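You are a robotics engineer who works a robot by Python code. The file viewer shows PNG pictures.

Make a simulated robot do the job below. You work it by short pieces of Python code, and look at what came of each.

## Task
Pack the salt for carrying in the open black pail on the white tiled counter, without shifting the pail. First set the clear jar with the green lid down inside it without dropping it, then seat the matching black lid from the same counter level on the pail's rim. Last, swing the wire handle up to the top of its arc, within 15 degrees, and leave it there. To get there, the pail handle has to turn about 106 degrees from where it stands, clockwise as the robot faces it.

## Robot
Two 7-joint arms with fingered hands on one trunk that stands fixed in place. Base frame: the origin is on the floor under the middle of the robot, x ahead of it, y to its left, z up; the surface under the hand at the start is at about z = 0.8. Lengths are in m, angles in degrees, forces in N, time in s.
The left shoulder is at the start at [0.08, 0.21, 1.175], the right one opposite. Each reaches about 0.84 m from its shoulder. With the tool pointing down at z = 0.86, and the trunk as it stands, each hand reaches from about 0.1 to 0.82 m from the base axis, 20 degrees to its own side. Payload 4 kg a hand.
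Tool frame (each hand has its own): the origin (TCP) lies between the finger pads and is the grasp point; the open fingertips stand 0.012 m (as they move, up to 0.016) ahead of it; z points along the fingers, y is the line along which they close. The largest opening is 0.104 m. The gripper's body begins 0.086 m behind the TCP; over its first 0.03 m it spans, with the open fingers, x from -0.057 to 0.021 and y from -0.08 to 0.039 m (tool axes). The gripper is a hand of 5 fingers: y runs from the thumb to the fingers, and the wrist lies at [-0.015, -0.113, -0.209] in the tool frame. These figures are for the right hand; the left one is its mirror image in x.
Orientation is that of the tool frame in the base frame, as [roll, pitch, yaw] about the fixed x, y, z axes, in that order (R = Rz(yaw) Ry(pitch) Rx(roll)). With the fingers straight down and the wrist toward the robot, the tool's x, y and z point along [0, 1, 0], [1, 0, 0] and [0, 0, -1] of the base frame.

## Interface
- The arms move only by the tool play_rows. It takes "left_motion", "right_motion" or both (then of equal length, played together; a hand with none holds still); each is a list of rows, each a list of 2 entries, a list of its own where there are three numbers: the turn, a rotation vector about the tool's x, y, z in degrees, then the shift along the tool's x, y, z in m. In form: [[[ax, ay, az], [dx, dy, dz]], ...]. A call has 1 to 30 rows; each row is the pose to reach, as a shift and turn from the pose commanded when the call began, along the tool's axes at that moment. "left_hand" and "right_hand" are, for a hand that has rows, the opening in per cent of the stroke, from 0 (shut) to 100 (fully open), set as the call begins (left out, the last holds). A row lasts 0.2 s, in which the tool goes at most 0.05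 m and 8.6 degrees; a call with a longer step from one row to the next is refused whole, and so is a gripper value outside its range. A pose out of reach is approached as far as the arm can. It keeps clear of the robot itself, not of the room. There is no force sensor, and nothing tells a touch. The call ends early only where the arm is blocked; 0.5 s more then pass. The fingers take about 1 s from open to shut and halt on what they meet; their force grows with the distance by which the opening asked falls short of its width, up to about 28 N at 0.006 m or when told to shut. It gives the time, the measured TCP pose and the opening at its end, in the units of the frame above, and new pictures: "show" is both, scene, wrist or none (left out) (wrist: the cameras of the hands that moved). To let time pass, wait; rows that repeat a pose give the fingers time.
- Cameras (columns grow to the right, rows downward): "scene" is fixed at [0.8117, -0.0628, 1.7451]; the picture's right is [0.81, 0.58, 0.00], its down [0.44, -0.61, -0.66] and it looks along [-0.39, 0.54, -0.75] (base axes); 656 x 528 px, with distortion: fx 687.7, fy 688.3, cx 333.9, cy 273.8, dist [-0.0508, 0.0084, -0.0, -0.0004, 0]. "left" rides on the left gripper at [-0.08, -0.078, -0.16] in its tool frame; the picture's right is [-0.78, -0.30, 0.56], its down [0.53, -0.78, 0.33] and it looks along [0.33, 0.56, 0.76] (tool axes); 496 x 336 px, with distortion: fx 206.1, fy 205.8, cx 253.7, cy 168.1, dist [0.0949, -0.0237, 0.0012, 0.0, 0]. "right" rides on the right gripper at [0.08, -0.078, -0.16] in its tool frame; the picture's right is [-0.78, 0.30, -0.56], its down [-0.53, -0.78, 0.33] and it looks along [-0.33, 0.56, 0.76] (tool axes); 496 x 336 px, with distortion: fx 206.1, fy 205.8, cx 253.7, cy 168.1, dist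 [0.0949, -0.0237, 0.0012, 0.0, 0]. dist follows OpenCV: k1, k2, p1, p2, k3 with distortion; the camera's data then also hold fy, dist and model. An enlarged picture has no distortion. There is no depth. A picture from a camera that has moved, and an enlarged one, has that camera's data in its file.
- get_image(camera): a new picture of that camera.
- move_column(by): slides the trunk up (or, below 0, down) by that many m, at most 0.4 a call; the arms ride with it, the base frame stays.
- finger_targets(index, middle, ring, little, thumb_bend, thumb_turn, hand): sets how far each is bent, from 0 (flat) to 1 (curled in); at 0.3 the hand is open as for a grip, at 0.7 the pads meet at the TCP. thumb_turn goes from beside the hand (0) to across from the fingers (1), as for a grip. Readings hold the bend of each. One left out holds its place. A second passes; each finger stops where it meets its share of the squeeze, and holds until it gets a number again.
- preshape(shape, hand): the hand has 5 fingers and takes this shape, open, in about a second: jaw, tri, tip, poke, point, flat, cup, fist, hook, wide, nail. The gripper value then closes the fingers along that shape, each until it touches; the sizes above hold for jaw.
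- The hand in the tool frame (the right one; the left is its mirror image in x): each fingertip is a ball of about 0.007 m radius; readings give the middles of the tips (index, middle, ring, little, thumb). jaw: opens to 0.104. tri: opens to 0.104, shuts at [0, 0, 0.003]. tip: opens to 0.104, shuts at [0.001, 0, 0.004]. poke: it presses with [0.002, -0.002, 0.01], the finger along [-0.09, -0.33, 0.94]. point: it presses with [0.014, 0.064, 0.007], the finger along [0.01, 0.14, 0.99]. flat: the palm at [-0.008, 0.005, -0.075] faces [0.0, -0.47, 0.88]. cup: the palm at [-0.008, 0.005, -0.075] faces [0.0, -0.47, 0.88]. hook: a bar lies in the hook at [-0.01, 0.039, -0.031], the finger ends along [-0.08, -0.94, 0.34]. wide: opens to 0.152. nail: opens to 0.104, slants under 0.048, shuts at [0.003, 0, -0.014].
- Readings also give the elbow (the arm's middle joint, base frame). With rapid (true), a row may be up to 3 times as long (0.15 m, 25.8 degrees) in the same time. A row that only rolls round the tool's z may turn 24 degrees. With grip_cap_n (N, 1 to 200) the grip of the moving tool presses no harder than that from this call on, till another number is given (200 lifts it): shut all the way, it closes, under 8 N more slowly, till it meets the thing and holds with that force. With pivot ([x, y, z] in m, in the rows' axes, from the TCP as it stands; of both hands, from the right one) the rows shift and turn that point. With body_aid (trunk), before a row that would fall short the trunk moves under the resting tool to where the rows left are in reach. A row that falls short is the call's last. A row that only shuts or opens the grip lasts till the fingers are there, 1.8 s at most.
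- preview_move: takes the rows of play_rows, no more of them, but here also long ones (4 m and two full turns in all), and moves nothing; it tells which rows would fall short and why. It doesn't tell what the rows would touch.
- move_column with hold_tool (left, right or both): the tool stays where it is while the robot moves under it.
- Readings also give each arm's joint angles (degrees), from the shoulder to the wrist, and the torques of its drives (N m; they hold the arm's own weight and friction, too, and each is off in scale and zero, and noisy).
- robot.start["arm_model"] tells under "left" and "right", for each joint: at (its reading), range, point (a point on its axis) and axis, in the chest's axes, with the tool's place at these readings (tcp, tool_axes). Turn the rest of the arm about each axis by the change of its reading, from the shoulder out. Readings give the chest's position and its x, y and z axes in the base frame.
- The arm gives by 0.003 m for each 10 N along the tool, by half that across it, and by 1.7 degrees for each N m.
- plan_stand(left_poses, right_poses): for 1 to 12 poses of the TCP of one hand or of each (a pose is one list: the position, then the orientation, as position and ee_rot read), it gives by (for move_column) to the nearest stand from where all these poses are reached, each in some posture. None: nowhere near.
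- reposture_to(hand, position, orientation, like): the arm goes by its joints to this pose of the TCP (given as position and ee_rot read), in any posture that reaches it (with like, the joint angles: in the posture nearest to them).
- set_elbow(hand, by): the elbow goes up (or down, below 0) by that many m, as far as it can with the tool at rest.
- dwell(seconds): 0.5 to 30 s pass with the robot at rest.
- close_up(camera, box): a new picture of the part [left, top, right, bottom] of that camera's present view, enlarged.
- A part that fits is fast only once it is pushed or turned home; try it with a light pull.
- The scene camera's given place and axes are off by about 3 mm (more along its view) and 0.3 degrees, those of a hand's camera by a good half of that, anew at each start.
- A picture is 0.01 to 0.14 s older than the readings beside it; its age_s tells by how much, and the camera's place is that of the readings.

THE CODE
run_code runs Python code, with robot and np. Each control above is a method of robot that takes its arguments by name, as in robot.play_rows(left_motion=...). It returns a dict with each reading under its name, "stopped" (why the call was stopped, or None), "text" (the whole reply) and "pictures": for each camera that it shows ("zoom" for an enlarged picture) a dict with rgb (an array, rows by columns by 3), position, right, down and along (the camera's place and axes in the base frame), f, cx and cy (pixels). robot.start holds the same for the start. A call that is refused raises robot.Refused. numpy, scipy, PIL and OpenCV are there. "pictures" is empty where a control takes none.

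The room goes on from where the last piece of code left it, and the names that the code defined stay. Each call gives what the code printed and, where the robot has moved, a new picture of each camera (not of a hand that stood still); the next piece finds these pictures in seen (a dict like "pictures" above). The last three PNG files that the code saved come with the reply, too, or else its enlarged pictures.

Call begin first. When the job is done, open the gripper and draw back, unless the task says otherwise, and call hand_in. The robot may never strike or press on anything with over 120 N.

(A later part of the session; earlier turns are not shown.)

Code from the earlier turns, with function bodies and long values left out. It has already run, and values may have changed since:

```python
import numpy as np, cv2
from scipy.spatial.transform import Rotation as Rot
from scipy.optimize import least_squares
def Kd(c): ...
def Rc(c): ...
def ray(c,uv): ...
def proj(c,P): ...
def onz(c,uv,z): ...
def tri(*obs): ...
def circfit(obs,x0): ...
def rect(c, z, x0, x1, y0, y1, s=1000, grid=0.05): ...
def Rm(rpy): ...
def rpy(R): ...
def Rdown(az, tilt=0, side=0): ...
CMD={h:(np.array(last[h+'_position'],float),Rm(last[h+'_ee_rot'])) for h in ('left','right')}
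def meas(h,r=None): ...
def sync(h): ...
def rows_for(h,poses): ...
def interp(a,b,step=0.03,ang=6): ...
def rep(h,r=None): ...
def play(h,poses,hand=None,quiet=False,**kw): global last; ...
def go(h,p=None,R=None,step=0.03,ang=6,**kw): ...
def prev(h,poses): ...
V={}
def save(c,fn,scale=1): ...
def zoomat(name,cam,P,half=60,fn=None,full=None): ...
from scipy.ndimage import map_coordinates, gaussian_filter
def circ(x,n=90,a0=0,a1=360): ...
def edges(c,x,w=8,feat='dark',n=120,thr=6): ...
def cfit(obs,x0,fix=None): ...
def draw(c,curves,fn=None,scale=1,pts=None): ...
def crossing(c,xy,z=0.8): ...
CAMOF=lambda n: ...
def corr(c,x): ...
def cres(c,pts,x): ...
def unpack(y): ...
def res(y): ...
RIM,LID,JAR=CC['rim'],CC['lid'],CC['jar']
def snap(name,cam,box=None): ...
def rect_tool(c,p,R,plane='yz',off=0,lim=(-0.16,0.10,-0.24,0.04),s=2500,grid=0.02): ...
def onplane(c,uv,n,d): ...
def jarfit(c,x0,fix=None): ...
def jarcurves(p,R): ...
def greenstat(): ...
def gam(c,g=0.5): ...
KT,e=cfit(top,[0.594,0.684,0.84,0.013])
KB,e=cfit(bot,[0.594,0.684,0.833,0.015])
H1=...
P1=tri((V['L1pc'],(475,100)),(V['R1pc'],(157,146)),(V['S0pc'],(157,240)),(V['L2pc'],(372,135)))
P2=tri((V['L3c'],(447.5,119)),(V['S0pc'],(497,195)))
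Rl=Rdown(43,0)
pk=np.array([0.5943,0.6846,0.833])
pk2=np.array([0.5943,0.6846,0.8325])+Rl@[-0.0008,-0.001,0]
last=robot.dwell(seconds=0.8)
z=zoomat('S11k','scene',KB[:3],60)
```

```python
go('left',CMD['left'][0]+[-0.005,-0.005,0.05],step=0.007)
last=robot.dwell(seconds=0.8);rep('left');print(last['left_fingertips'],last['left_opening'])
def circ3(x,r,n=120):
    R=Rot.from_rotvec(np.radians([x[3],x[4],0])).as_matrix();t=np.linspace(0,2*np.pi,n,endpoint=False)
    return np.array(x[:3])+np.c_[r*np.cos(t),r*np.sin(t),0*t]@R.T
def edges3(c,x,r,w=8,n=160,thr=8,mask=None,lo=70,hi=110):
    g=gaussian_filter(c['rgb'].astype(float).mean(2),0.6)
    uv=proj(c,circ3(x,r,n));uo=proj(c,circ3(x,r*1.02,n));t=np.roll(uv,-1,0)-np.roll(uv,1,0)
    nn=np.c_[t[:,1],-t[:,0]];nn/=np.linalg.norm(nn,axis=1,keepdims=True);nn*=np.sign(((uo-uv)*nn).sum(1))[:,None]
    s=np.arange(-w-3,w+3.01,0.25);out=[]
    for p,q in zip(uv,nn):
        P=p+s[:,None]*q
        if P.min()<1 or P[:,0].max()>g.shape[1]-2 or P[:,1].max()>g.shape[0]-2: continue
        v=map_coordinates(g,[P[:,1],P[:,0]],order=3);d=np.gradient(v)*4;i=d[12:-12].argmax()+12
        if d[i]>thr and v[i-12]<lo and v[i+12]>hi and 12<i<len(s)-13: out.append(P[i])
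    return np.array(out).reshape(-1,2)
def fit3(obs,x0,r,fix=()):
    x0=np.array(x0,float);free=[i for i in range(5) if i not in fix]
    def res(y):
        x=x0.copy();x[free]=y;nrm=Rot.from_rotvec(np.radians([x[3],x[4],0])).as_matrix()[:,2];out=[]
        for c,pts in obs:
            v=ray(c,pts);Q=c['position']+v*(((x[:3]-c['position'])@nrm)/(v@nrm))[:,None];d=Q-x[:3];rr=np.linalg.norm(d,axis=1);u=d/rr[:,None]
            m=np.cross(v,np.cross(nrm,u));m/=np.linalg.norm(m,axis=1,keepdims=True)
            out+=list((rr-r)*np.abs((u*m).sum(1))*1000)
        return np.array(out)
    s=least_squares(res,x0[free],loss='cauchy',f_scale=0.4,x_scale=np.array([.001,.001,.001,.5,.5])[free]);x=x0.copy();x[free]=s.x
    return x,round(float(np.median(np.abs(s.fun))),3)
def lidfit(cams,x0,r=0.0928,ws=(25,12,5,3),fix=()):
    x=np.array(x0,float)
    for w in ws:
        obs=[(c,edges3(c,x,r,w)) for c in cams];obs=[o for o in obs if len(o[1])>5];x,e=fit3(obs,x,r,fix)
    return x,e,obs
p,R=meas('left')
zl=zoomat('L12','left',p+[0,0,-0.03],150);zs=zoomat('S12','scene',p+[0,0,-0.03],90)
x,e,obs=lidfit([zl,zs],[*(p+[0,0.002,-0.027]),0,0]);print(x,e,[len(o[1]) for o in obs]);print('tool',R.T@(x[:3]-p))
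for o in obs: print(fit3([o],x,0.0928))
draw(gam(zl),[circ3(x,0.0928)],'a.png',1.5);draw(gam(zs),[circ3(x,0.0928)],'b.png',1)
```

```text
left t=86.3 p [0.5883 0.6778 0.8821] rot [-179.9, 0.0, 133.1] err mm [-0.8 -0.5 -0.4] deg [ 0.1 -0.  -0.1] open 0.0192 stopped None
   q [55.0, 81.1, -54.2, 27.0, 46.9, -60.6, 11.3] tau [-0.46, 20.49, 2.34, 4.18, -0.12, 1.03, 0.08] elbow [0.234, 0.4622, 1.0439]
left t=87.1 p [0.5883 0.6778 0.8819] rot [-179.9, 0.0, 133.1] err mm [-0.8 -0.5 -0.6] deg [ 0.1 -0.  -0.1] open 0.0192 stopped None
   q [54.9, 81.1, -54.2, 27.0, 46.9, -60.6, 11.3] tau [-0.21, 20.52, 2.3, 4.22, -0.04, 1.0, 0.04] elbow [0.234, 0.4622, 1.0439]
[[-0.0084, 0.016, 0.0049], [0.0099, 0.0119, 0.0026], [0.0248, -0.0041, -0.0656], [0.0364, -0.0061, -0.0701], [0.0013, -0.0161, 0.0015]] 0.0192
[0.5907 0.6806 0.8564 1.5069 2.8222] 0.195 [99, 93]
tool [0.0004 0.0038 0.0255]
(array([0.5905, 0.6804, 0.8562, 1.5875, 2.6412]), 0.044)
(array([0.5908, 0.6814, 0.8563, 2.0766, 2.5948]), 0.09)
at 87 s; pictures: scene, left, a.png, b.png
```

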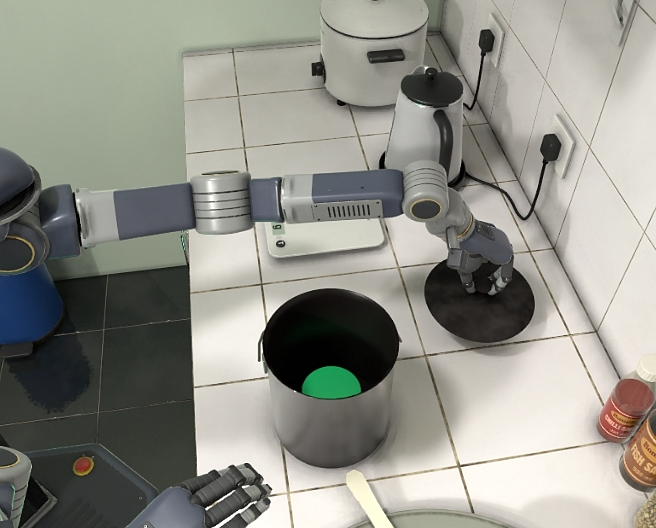

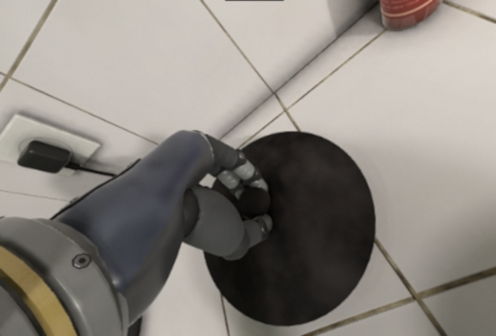

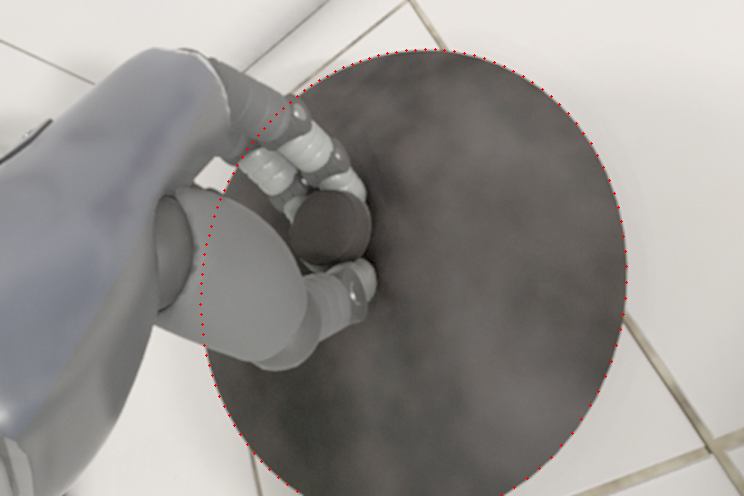

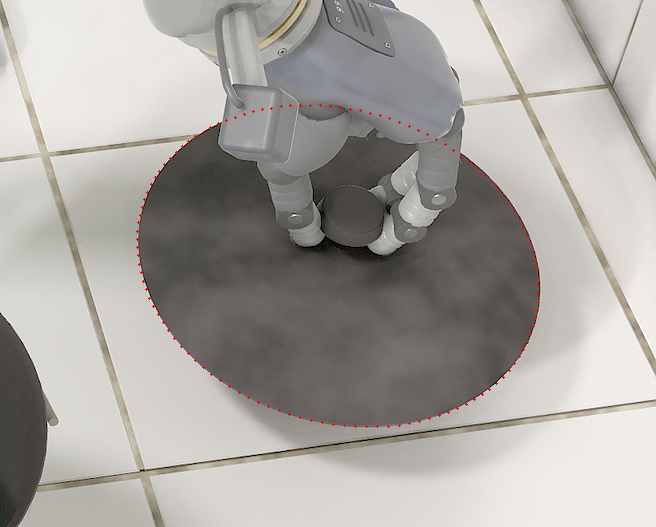

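```python
def lid_in_tool(x,p,R):
    n=Rot.from_rotvec(np.radians([x[3],x[4],0])).as_matrix()[:,2];return R.T@(x[:3]-p),R.T@n
LT,LN=lid_in_tool(x,p,R)
def pose_for_lid(cen,az):
    R0=Rdown(az);n=R0@LN;ax=np.cross(n,[0,0,1.]);Rn=Rot.from_rotvec(ax/np.linalg.norm(ax)*np.arcsin(np.linalg.norm(ax))).as_matrix()@R0
    return np.array(cen)-Rn@LT,Rn
last=robot.move_column(by=0.10);sync('left');sync('right');rep('left');rep('right')
go('left',*pose_for_lid([0.575,0.65,1.045],43),step=0.015)
go('left',*pose_for_lid([RIM[0],RIM[1],1.045],25),step=0.015)
print(last['left_fingertips'],last['left_opening'])
go('right',[0.55,0.10,1.0],Rdown(80,42),step=0.02)
p,R=meas('left')
zl=zoomat('L12','left',p+[0,0,-0.03],150);zs=zoomat('S12','scene',p+[0,0,-0.05],110);zr=zoomat('R12','right',[RIM[0],RIM[1],1.02],80)
draw(gam(zl),[circ(RIM)],'a.png',1.5);draw(gam(zs),[circ(RIM)],'b.png',1);draw(gam(zr),[circ(RIM)],'c.png',2)
```

```text
left t=89.0 p [0.5894 0.6782 0.9814] rot [-179.9, 0.0, 133.1] err mm [0. 0. 0.] deg [0. 0. 0.] open 0.0187 stopped None
   q [54.9, 81.1, -54.2, 26.9, 47.0, -60.6, 11.3] tau [-0.47, 20.93, 2.47, 3.78, 0.01, 0.98, 0.02] elbow [0.234, 0.458, 1.1479]
right t=89.0 p [0.55   0.0992 1.1291] rot [145.3, 0.0, 170.1] err mm [0. 0. 0.] deg [0. 0. 0.] open 0.1035 stopped None
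   q [-38.1, 67.7, 46.9, 74.0, 25.8, -104.1, -62.6] tau [-0.47, 12.88, -1.82, 3.12, 0.75, 0.6, 0.14] elbow [0.2856, -0.0309, 1.079]
left t=90.9 p [0.5703 0.6473 1.0716] rot [179.1, 2.8, 132.9] err mm [-1.  -0.6  1.2] deg [0.04 0.23 0.08] open 0.0185 stopped None
   q [61.6, 84.7, -51.9, 43.8, 48.6, -73.9, 17.6] tau [-0.88, 20.04, 3.73, 3.66, -0.06, 0.92, 0.08] elbow [0.209, 0.4795, 1.1608]
left t=95.3 p [0.4986 0.3742 1.0691] rot [179.1, 2.8, 115.1] err mm [ 0.6 -1.  -1.3] deg [ 0.03  0.23 -0.12] open 0.0169 stopped None
   q [67.5, 71.5, -57.1, 104.9, 49.3, -97.3, 43.1] tau [-0.67, 12.8, 5.26, 1.04, -0.47, 0.86, 0.01] elbow [0.1744, 0.4773, 1.1021]
[[-0.0093, 0.0156, 0.0042], [0.0091, 0.012, 0.0044], [0.0248, -0.0041, -0.0656], [0.0364, -0.0061, -0.0701], [0.0002, -0.0175, 0.0022]] 0.0169
right t=97.2 p [0.5501 0.0991 1.0023] rot [137.7, 0.0, 170.0] err mm [ 0.1 -0.9  2.3] deg [-0.3 -0.   0. ] open 0.1035 stopped None
   q [-40.8, 51.4, 57.1, 70.3, 38.1, -94.6, -80.0] tau [-1.44, 11.49, -1.58, 5.06, 0.91, 0.18, 0.16] elbow [0.2412, -0.049, 1.01]
at 97 s; pictures: scene, right, left, a.png, b.png, c.png
```

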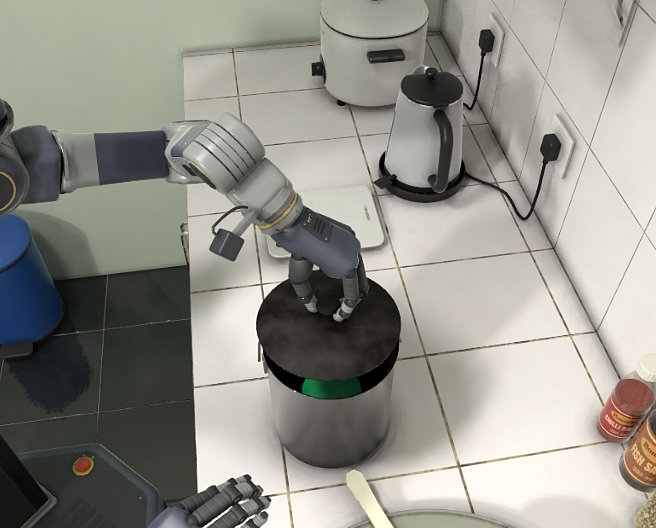

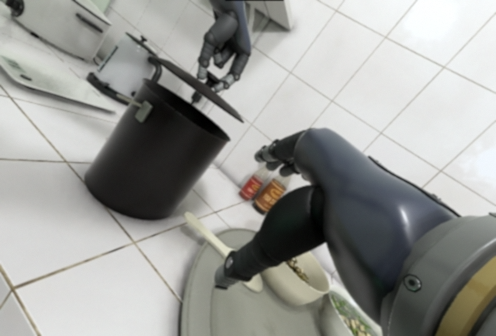

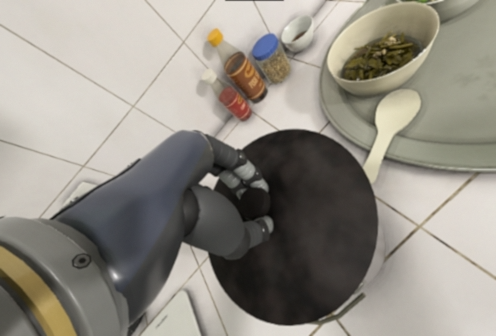

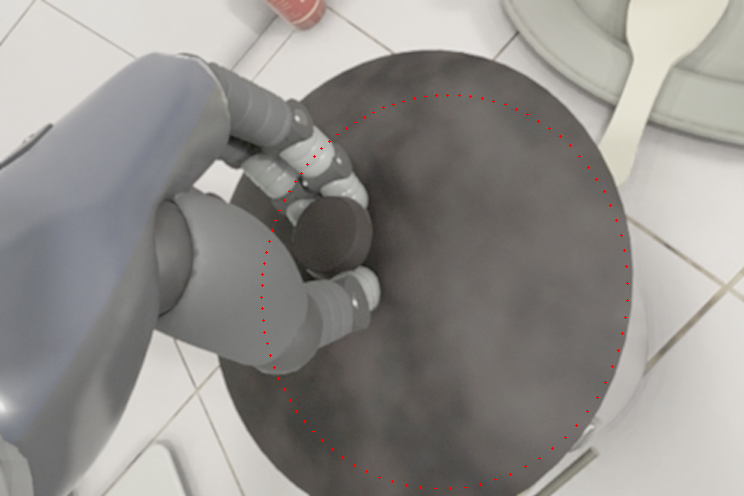

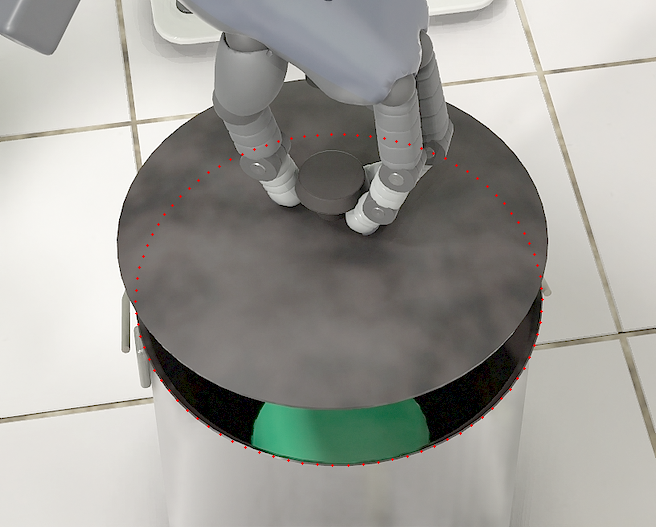

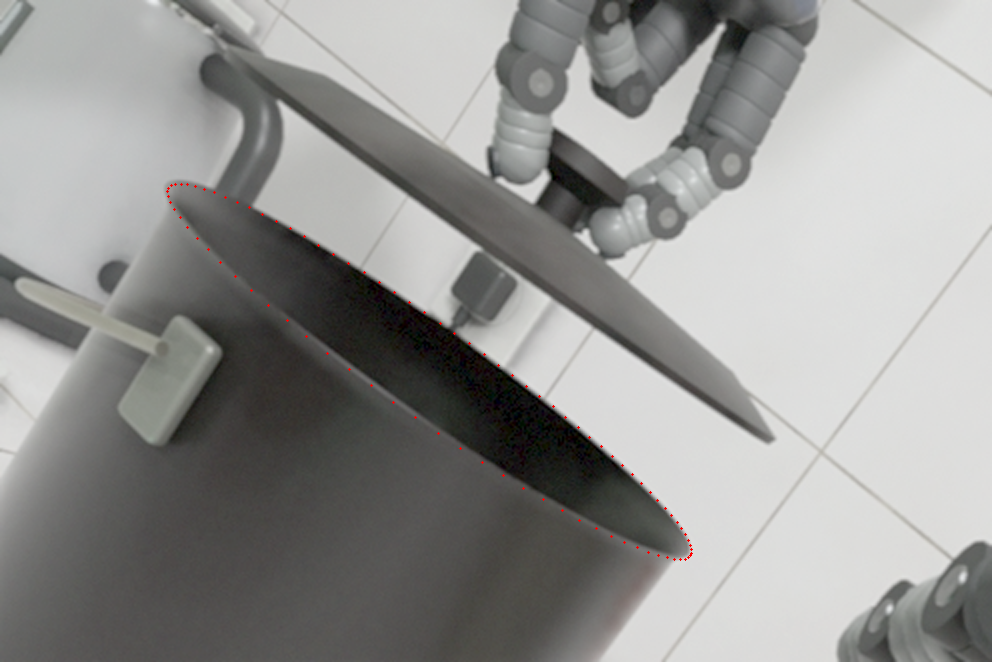

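```python
def lidpose(show=True):
    global LT,LN
    p,R=meas('left');g=p+R@LT
    zl=zoomat('L12','left',p+[0,0,-0.03],150);zs=zoomat('S12','scene',[RIM[0],RIM[1],g[2]],100)
    x,e,obs=lidfit([zl,zs],[*g,0,0],ws=(14,6,3));print('lid',x,e,[len(o[1]) for o in obs],'off mm',(x[:3]-RIM[:3])*1000)
    for o in obs: print('   ',fit3([o],x,0.0928))
    if show: draw(gam(zs),[circ3(x,0.0928),circ(RIM)],'b.png',1.5)
    return x,p,R
x,p,R=lidpose();LT,LN=lid_in_tool(x,p,R);print(LT,LN)
go('left',*pose_for_lid([RIM[0],RIM[1],1.013],25),step=0.005)
last=robot.dwell(seconds=0.6)
x,p,R=lidpose()
zr=zoomat('R12','right',[RIM[0],RIM[1],1.01],80);draw(gam(zr),[circ(RIM),circ3(x,0.0928)],'c.png',2)
```

```text
lid [ 0.5     0.3741  1.0435 -1.288  -1.3346] 0.132 [99, 70] off mm [-2.1915 -2.0543 42.2754]
    (array([ 0.4987,  0.3739,  1.0447, -2.3265, -1.7301]), 0.051)
    (array([ 0.4997,  0.3746,  1.0438, -2.1104, -1.8415]), 0.048)
[0.0008 0.0007 0.026 ] [-0.0186  0.0041 -0.9998]
left t=99.5 p [0.5012 0.3753 1.038 ] rot [179.7, 1.1, 115.0] err mm [-0.3 -0.2 -1. ] deg [-0.06 -0.03 -0.  ] open 0.0171 stopped None
   q [67.5, 68.2, -60.9, 104.6, 45.2, -95.2, 42.5] tau [-0.28, 13.01, 4.97, 1.79, -0.57, 0.8, 0.04] elbow [0.1714, 0.4722, 1.0835]
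lid [0.5029 0.3745 1.011  0.593  0.6755] 0.235 [96, 98] off mm [ 0.7861 -1.6294  9.7847]
    (array([ 0.5011,  0.3743,  1.0122, -1.4655, -0.3729]), 0.042)
    (array([0.5037, 0.3735, 1.0127, 0.5583, 0.5483]), 0.198)
at 100 s; pictures: scene, left, b.png, c.png
```

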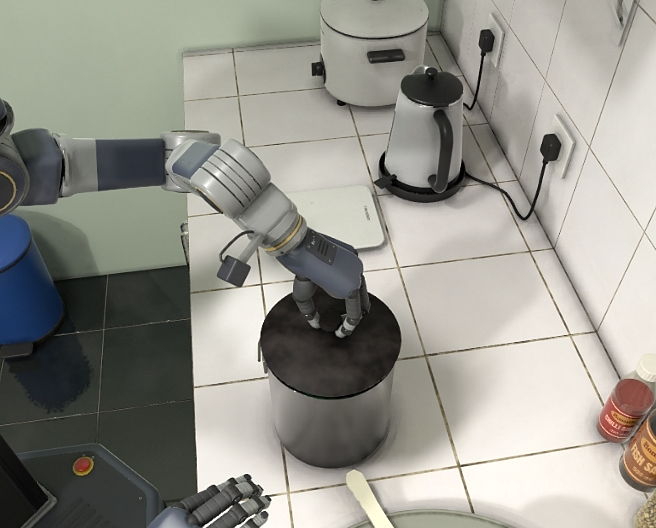

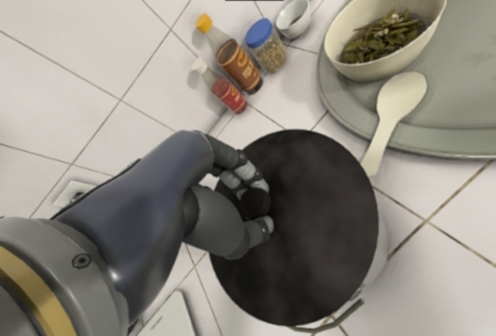

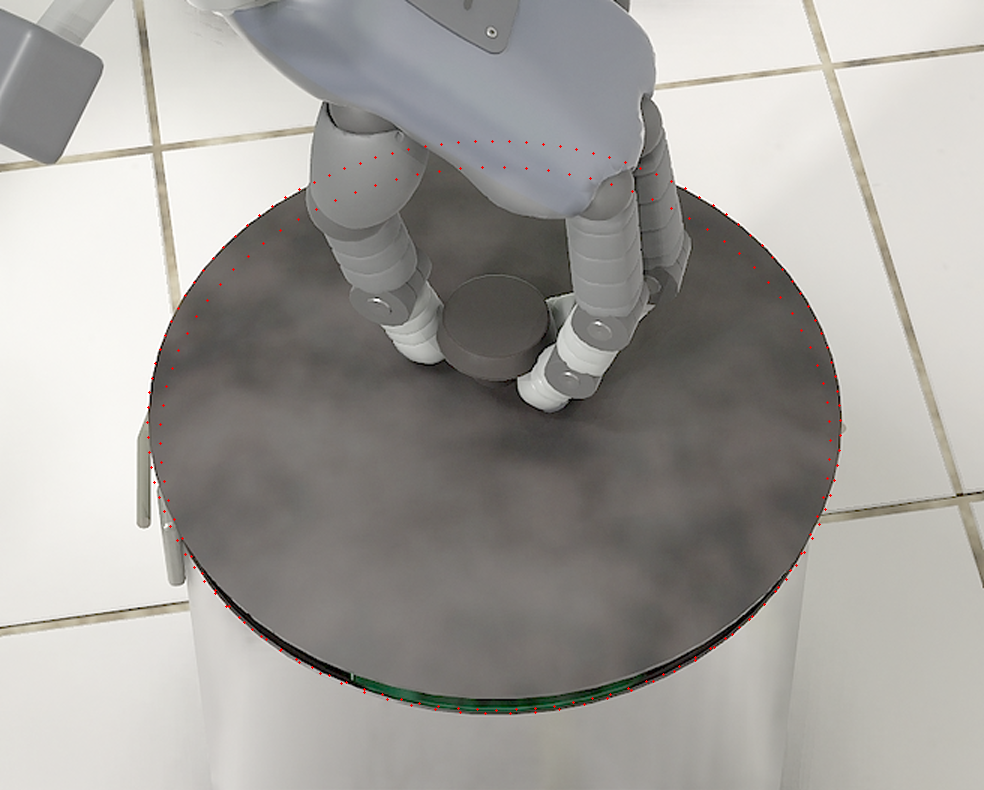

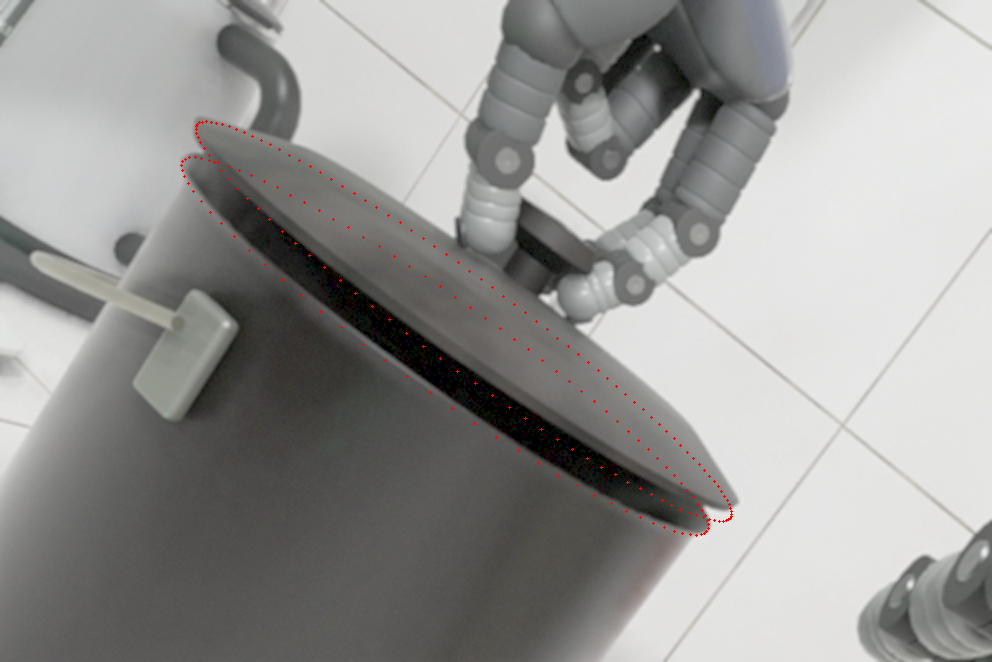

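```python
xh=np.array([0.5015,0.3746,1.0122,-1.35,-0.4]);LT,LN=lid_in_tool(xh,p,R)
pl,Rl2=pose_for_lid([RIM[0],RIM[1],1.008],25)
go('left',pl,Rl2,step=0.003)
last=robot.dwell(seconds=0.5);rep('left')
zr=zoomat('R12','right',[RIM[0],RIM[1],1.01],80);draw(gam(zr),[circ(RIM)],'a.png',2)
for dz in (0.002,0.004,0.0055,0.007,0.0085,0.01):
    go('left',pl-[0,0,dz],step=0.002,quiet=True);last=robot.dwell(seconds=0.5)
    p,R=meas('left');t=last['left_joint torques']
    print(dz,p,(p+R@LT),last['left_ee_rot'],t,last['left_opening'])
    if t[5]<0.55: break
zr=zoomat('R13','right',[RIM[0],RIM[1],1.01],80);draw(gam(zr),[],'c.png',2)
zs=zoomat('S13','scene',[RIM[0],RIM[1],1.0],100);draw(gam(zs),[circ([RIM[0],RIM[1],RIM[2]+0.002,0.0928])],'b.png',1.5)
```

```text
left t=100.8 p [0.4992 0.3768 1.0332] rot [179.4, -0.4, 115.0] err mm [-2.1  0.1 -0.3] deg [-0.09  0.11  0.  ] open 0.0171 stopped None
   q [67.8, 67.8, -62.2, 105.0, 43.6, -94.9, 42.4] tau [-0.22, 13.0, 4.98, 2.14, -0.69, 0.77, 0.04] elbow [0.1676, 0.4675, 1.0791]
left t=101.3 p [0.4993 0.3768 1.0335] rot [179.3, -0.4, 115.0] err mm [-2.   0.1 -0. ] deg [-0.19  0.11  0.  ] open 0.0171 stopped None
   q [67.8, 67.8, -62.2, 105.0, 43.6, -94.9, 42.4] tau [-0.43, 12.7, 5.14, 1.81, -0.6, 0.76, 0.07] elbow [0.1682, 0.4715, 1.0832]
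0.002 [0.5002 0.3774 1.0312] [0.5011 0.3769 1.0057] [179.3, -0.4, 115.0] [-0.19, 11.92, 4.39, 1.56, -0.46, 0.51, 0.01] 0.0173
at 102 s; pictures: scene, left, a.png, c.png, b.png
```

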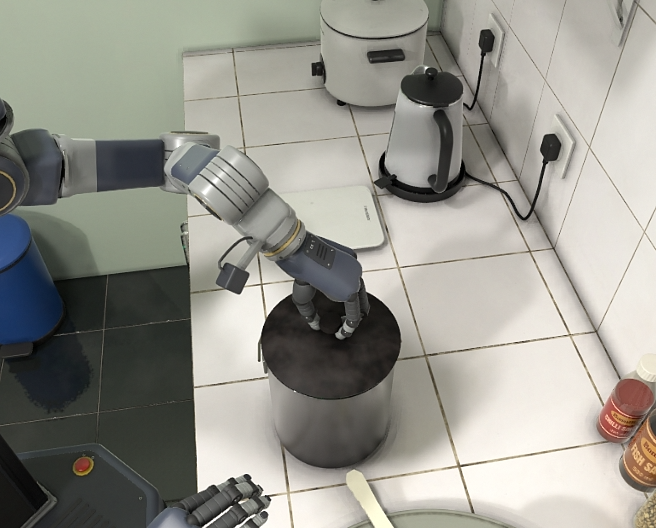

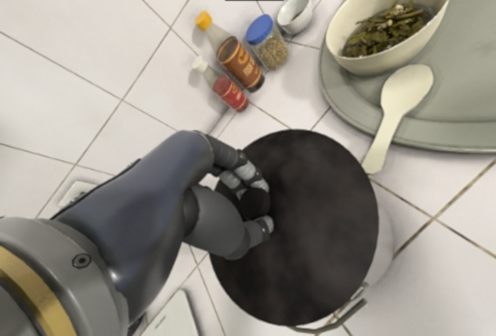

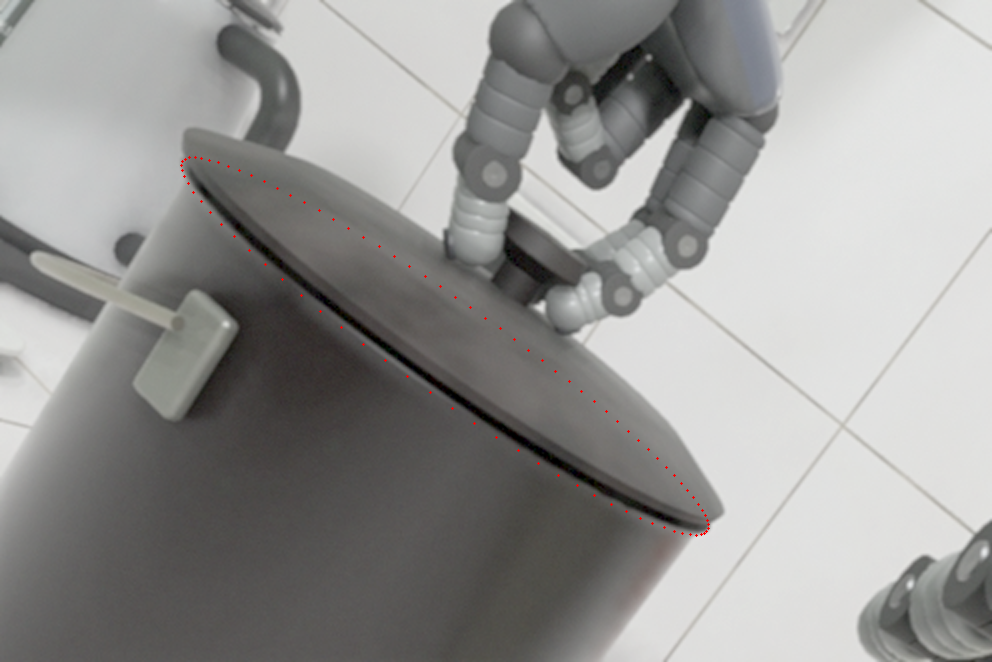

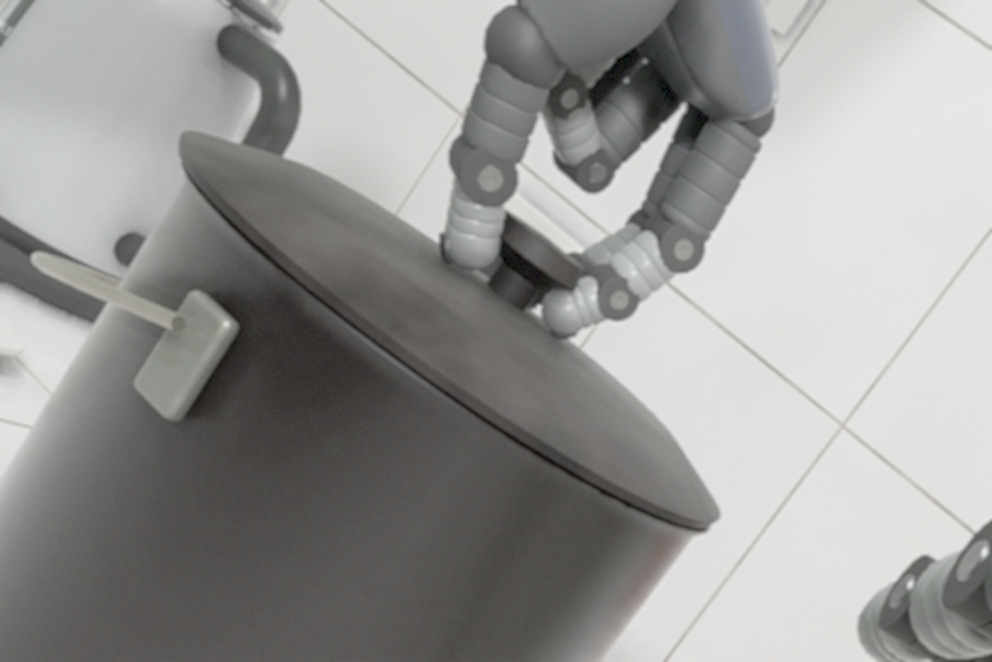

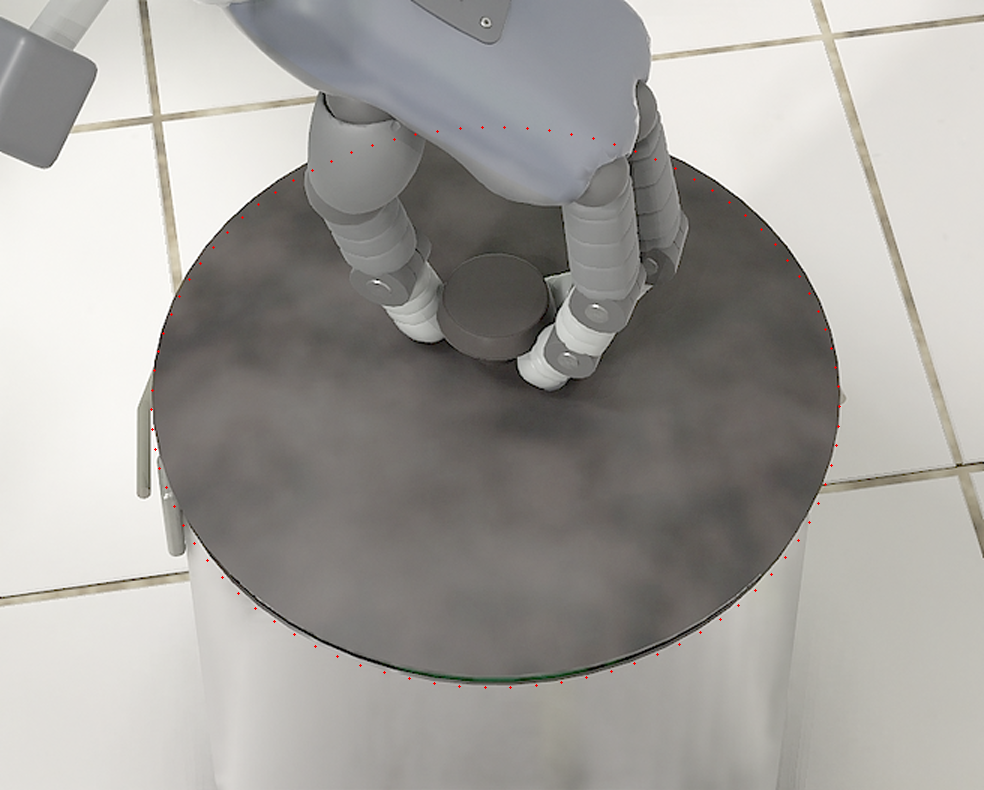

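```python
p,R=meas('left')
zl=zoomat('L12','left',p+[0,0,-0.03],150)
o=(zl,edges3(zl,[0.502,0.376,1.005,0,0],0.0928,5));print(fit3([o],[0.502,0.376,1.005,0,0],0.0928))
o2=(zs,edges3(zs,[0.502,0.376,1.005,0,0],0.0928,5,hi=170));print(len(o2[1]),fit3([o2],[0.502,0.376,1.005,0,0],0.0928,fix=(2,3,4)))
print(fit3([o,o2],[0.502,0.376,1.005,0,0],0.0928))
mc=circ([RIM[0],RIM[1],1.0045,0.0928],240)
a=zoomat('Ra','right',[RIM[0]-0.085,RIM[1],1.0],25);b=zoomat('Rb','right',[RIM[0]+0.085,RIM[1],1.0],25)
save(np.vstack([draw(gam(a),[mc]),draw(gam(b),[mc])]),'a.png',1.5)
```

```text
(array([ 0.5005,  0.3768,  1.0055, -0.0337,  0.0464]), 0.059)
45 (array([0.5007, 0.3784, 1.005 , 0.    , 0.    ]), 0.046)
(array([0.5012, 0.3769, 1.005 , 0.7538, 0.4273]), 0.146)
at 102 s; pictures: a.png
```

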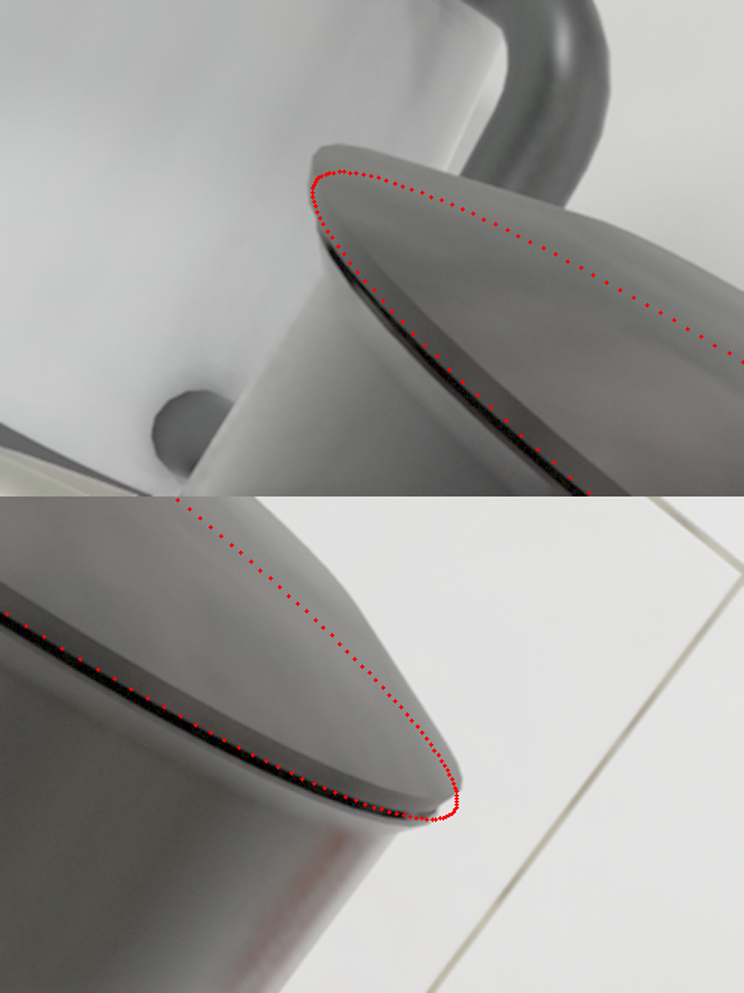

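```python
pl2=pl+np.array([0.0012,-0.0015,0])
go('left',pl+[0,0,0.002],step=0.002,quiet=True)
go('left',pl2+[0,0,0.002],step=0.002,quiet=True);last=robot.dwell(seconds=0.5);rep('left')
for dz in (0.001,0.003,0.0045):
    go('left',pl2-[0,0,dz],step=0.0015,quiet=True);last=robot.dwell(seconds=0.5)
    p,R=meas('left');t=last['left_joint torques']
    print(dz,p,(p+R@LT),last['left_ee_rot'],t,last['left_opening'])
    if t[5]<0.25: break
zl=zoomat('L12','left',p+[0,0,-0.03],150)
o=(zl,edges3(zl,[0.502,0.376,1.005,0,0],0.0928,5));print(fit3([o],[0.502,0.376,1.005,0,0],0.0928))
zs=zoomat('S13','scene',[RIM[0],RIM[1],1.0],100);draw(gam(zs),[circ([RIM[0],RIM[1],1.0045,0.0928])],'b.png',1.5)
o2=(zs,edges3(zs,[0.502,0.376,1.005,0,0],0.0928,5,hi=170));print(len(o2[1]),fit3([o2],[0.502,0.376,1.005,0,0],0.0928,fix=(2,3,4)))
a=zoomat('Ra','right',[RIM[0]-0.085,RIM[1],1.0],25);b=zoomat('Rb','right',[RIM[0]+0.085,RIM[1],1.0],25)
save(np.vstack([draw(gam(a),[]),draw(gam(b),[])]),'a.png',1.5)
```

```text
left t=103.9 p [0.5003 0.3752 1.0345] rot [179.3, -0.3, 115.0] err mm [-2.2 -0.  -1. ] deg [-0.19  0.01  0.  ] open 0.0173 stopped None
   q [67.3, 67.9, -62.0, 104.9, 43.6, -95.2, 42.6] tau [-0.22, 12.51, 5.16, 2.03, -0.62, 0.76, 0.08] elbow [0.171, 0.4693, 1.0819]
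0.001 [0.4998 0.3752 1.0324] [0.5007 0.3746 1.0069] [179.3, -0.3, 115.0] [-0.36, 13.01, 5.11, 1.89, -0.6, 0.76, 0.05] 0.0173
0.003 [0.5    0.3756 1.0324] [0.5009 0.375  1.0069] [179.3, -0.3, 115.0] [-0.16, 11.18, 3.6, 1.53, -0.21, 0.1, 0.05] 0.0158
(array([ 0.5033,  0.3756,  1.0058, -0.1533, -0.0645]), 0.057)
44 (array([0.5023, 0.3773, 1.005 , 0.    , 0.    ]), 0.063)
at 106 s; pictures: scene, b.png, a.png
```

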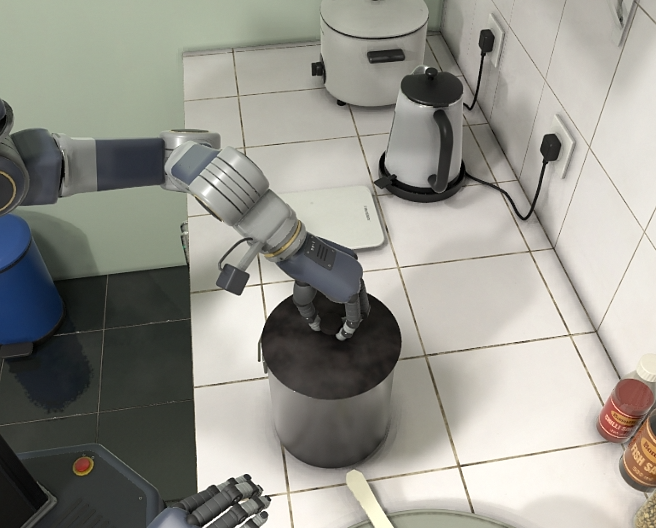

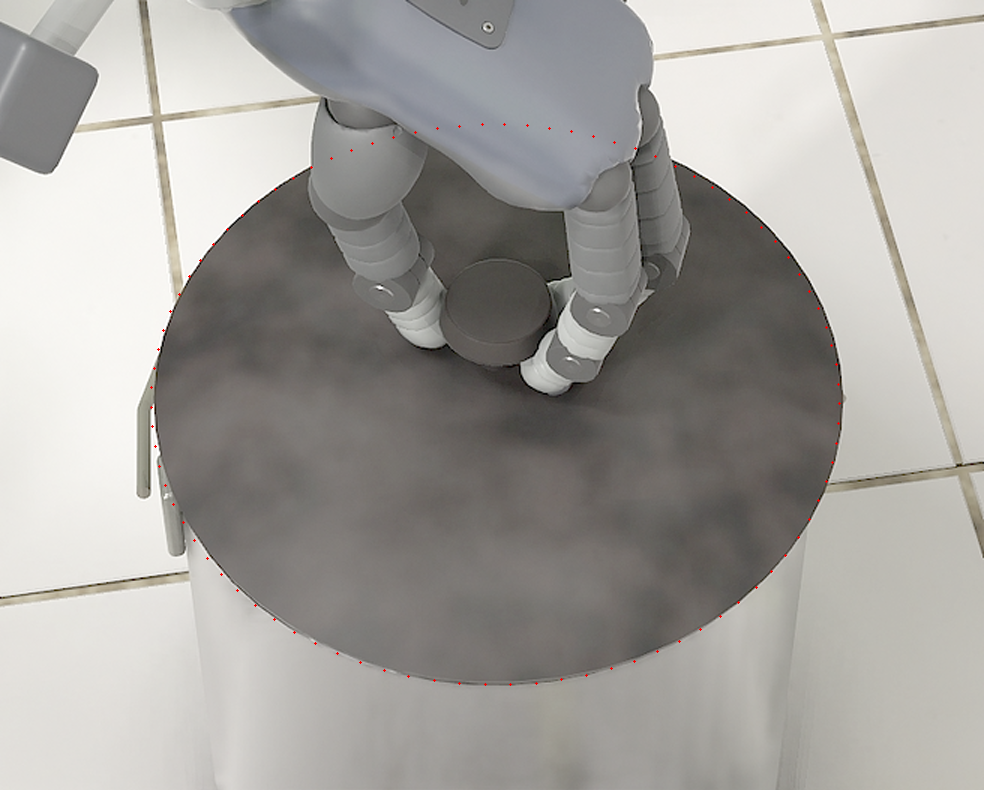

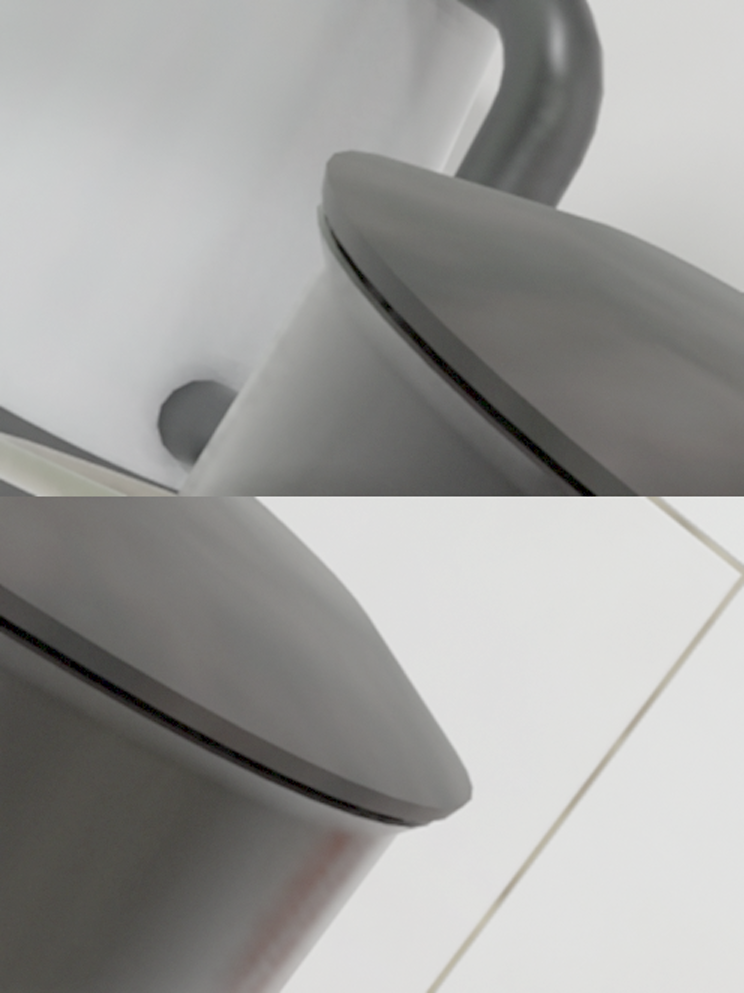

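```python
go('left',pl2-[0,0,0.0018],step=0.0015,quiet=True);last=robot.dwell(seconds=0.5);rep('left')
play('left',[CMD['left']]*5,hand=25)
print(last['left_fingertips'])
play('left',[CMD['left']]*5,hand=52)
last=robot.dwell(seconds=0.8);print(last['left_fingertips'],last['left_opening'])
zs=zoomat('S13','scene',[RIM[0],RIM[1],1.0],100);draw(gam(zs),[circ([RIM[0],RIM[1],1.0045,0.0928])],'b.png',1.5)
if last['left_opening']>0.044:
    go('left',CMD['left'][0]+[0,0,0.06],step=0.008)
    zs=zoomat('S14','scene',[RIM[0],RIM[1],1.0],100);draw(gam(zs),[circ([RIM[0],RIM[1],1.0045,0.0928])],'b.png',1.5)
    o2=(zs,edges3(zs,[0.502,0.376,1.005,0,0],0.0928,5,hi=170));print(len(o2[1]),fit3([o2],[0.502,0.376,1.005,0,0],0.0928,fix=(2,3,4)))
    zr=zoomat('R13','right',[RIM[0],RIM[1],1.01],80);draw(gam(zr),[],'c.png',2)
```

```text
left t=107.7 p [0.4999 0.3755 1.0323] rot [179.3, -0.3, 115.0] err mm [-2.6  0.3  0.6] deg [-0.19  0.01  0.  ] open 0.0165 stopped None
   q [67.8, 68.1, -62.9, 104.9, 43.8, -94.4, 42.8] tau [-0.06, 12.43, 4.41, 1.29, -0.65, 0.53, 0.04] elbow [0.166, 0.4706, 1.0861]
left t=109.8 p [0.5002 0.375  1.0319] rot [179.3, -0.3, 115.0] err mm [-2.3 -0.2  0.2] deg [-0.19  0.01  0.  ] open 0.0263 stopped None
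   q [67.7, 68.0, -62.9, 104.9, 43.7, -94.4, 43.0] tau [-0.43, 11.48, 3.91, 1.35, -0.29, 0.41, 0.01] elbow [0.1692, 0.4718, 1.0883]
[[-0.0089, 0.0206, 0.0036], [0.0089, 0.0158, 0.0035], [0.0252, -0.0048, -0.0643], [0.0375, -0.0054, -0.0695], [-0.0012, -0.0222, 0.0029]]
left t=111.5 p [0.5009 0.3751 1.0306] rot [179.3, -0.3, 115.0] err mm [-1.6 -0.1 -1.1] deg [-0.19  0.01  0.  ] open 0.0548 stopped None
   q [67.7, 68.0, -63.0, 104.9, 43.6, -94.4, 43.0] tau [-0.42, 11.98, 4.92, 1.75, -0.52, 0.62, 0.04] elbow [0.1692, 0.4718, 1.0883]
[[-0.008, 0.0352, 0.0039], [0.0079, 0.0338, 0.0046], [0.0254, -0.0066, -0.055], [0.0364, -0.0078, -0.0619], [0.0002, -0.0349, 0.003]] 0.0548
left t=114.3 p [0.5003 0.3749 1.0913] rot [179.3, -0.4, 115.0] err mm [-2.2 -0.3 -0.4] deg [-0.19  0.11  0.  ] open 0.0548 stopped None
   q [64.6, 76.7, -55.7, 102.2, 50.9, -100.7, 42.9] tau [0.29, 12.35, 4.75, 1.23, -0.45, 0.54, 0.05] elbow [0.1914, 0.4806, 1.1249]
50 (array([0.5023, 0.3777, 1.005 , 0.    , 0.    ]), 0.059)
at 114 s; pictures: scene, left, b.png, c.png
```

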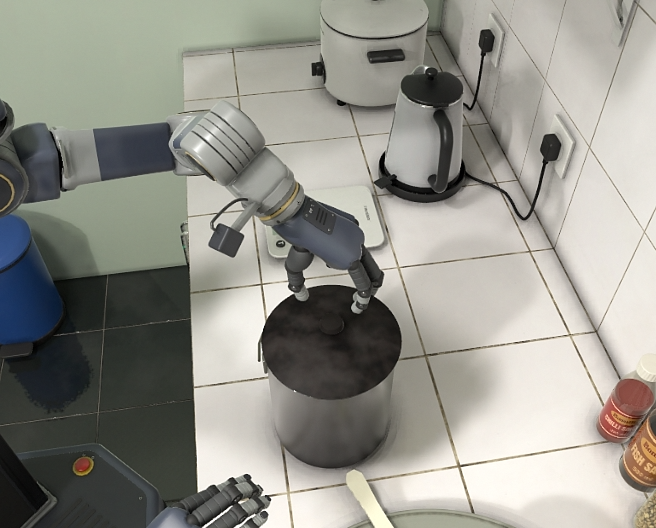

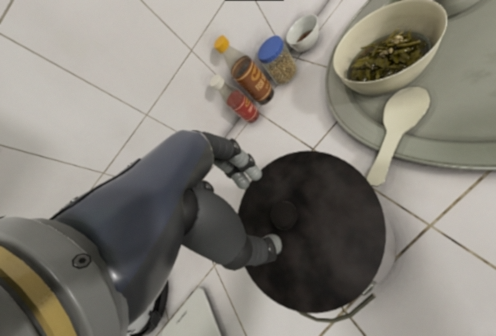

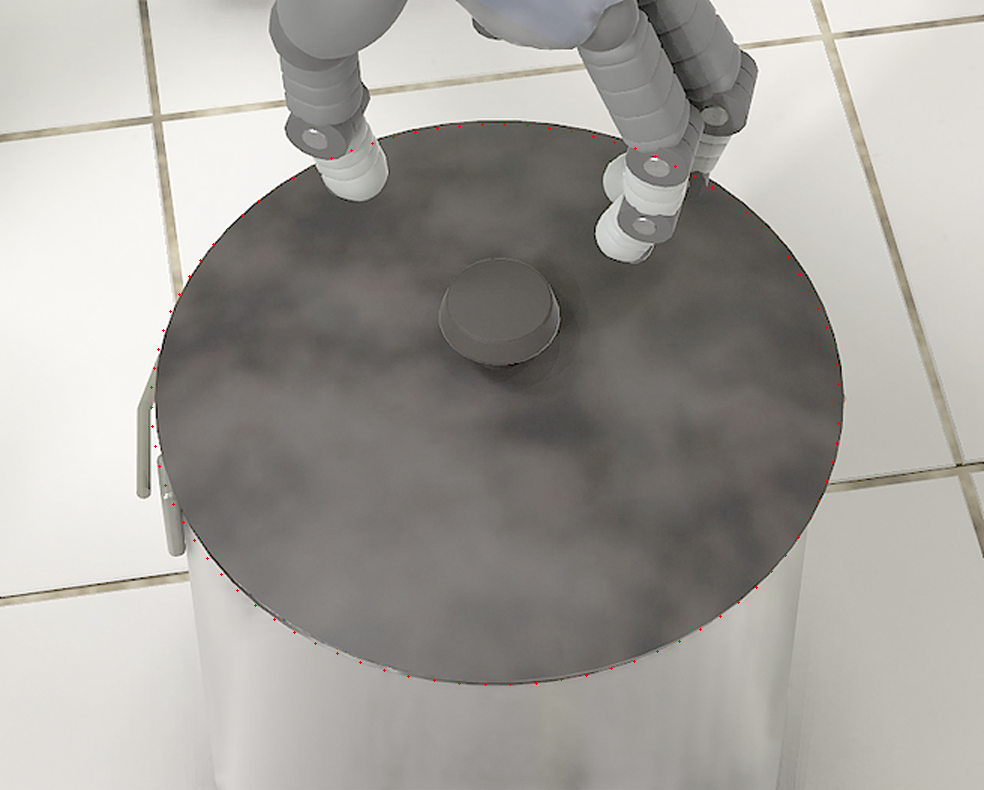

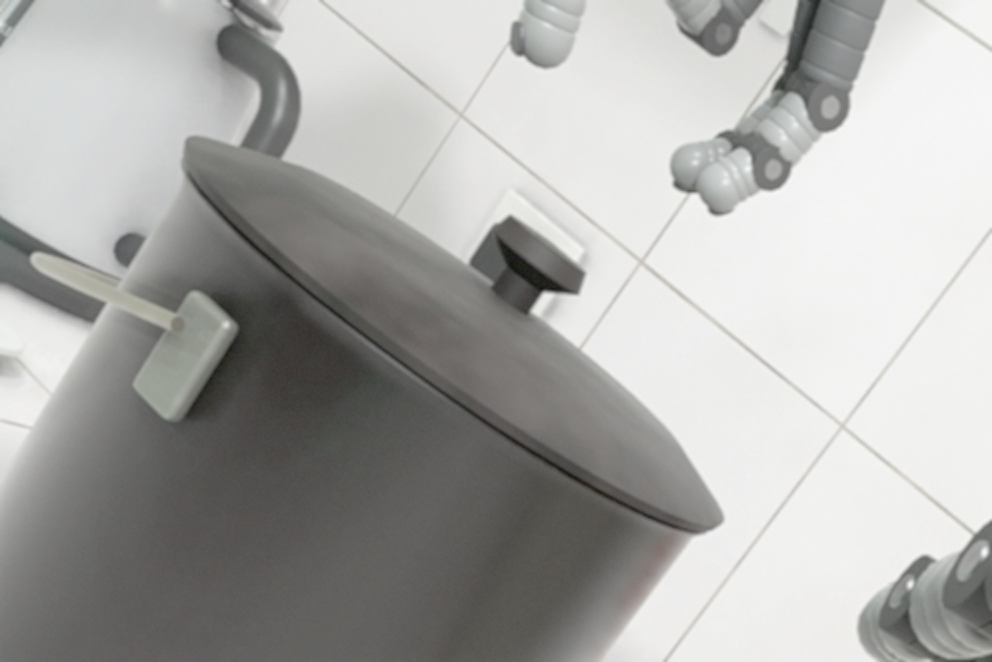

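```python
HP=np.array([0.5018,0.3765,0.976]);HA=P2[0]-P1[0];HA[2]=0;HA/=np.linalg.norm(HA);HU=np.array([-HA[1],HA[0],0]);EZ=np.array([0,0,1.])
print(HA,HU)
def hdir(th): return np.cos(np.radians(th))*HU+np.sin(np.radians(th))*EZ
def htan(th): return -np.sin(np.radians(th))*HU+np.cos(np.radians(th))*EZ
def hproj(c,pts,th):
    n=htan(th);P=onplane(c,pts,n,n@HP)-HP;return np.c_[P@HA,P@hdir(th)]
for th in (-13,-16,-19):
    print(th)
    for c,pts in (H1[0],H1[1],H1[3]): print('  ',np.round(hproj(c,pts,th)*1000).astype(int).tolist())
def rect_h(c,th,s=3000):
    R=np.stack([HA,-hdir(th),np.cross(HA,-hdir(th))],1)
    return rect_tool(c,HP,R,'xy',0,(-0.12,0.12,-0.14,0.02),s)
save(rect_h(V['L1pc'],-16),'a.png');save(rect_h(V['L2pc'],-16),'b.png');save(rect_h(V['L0pc'],-16),'c.png')
```

```text
[0.7083 0.7059 0.    ] [-0.7059  0.7083  0.    ]
-13
   [[-98, -1], [-96, 36], [-88, 61], [-77, 78], [-62, 93], [-41, 103], [-17, 109], [11, 109], [35, 104], [59, 91], [78, 72], [89, 50]]
   [[97, 1], [95, 31], [86, 59], [73, 79], [56, 95], [33, 107]]
   [[-98, 1], [-96, 39], [-83, 66], [-65, 89], [-38, 103], [-6, 109], [25, 106], [55, 94], [78, 73]]
-16
   [[-98, -1], [-96, 36], [-88, 60], [-77, 77], [-61, 92], [-40, 102], [-16, 108], [13, 108], [37, 103], [61, 90], [80, 71], [90, 50]]
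   [[97, 1], [95, 31], [86, 59], [73, 79], [55, 96], [32, 108]]
   [[-98, 1], [-95, 39], [-83, 65], [-64, 88], [-37, 103], [-4, 109], [27, 105], [58, 93], [81, 73]]
-19
   [[-98, -1], [-96, 35], [-88, 60], [-77, 77], [-61, 91], [-40, 102], [-15, 107], [15, 108], [39, 102], [63, 89], [82, 71], [92, 49]]
   [[97, 1], [95, 31], [86, 59], [73, 79], [55, 96], [31, 109]]
   [[-98, 1], [-95, 38], [-83, 65], [-64, 88], [-36, 103], [-2, 109], [29, 105], [60, 93], [83, 73]]
at 114 s; pictures: a.png, b.png, c.png
```

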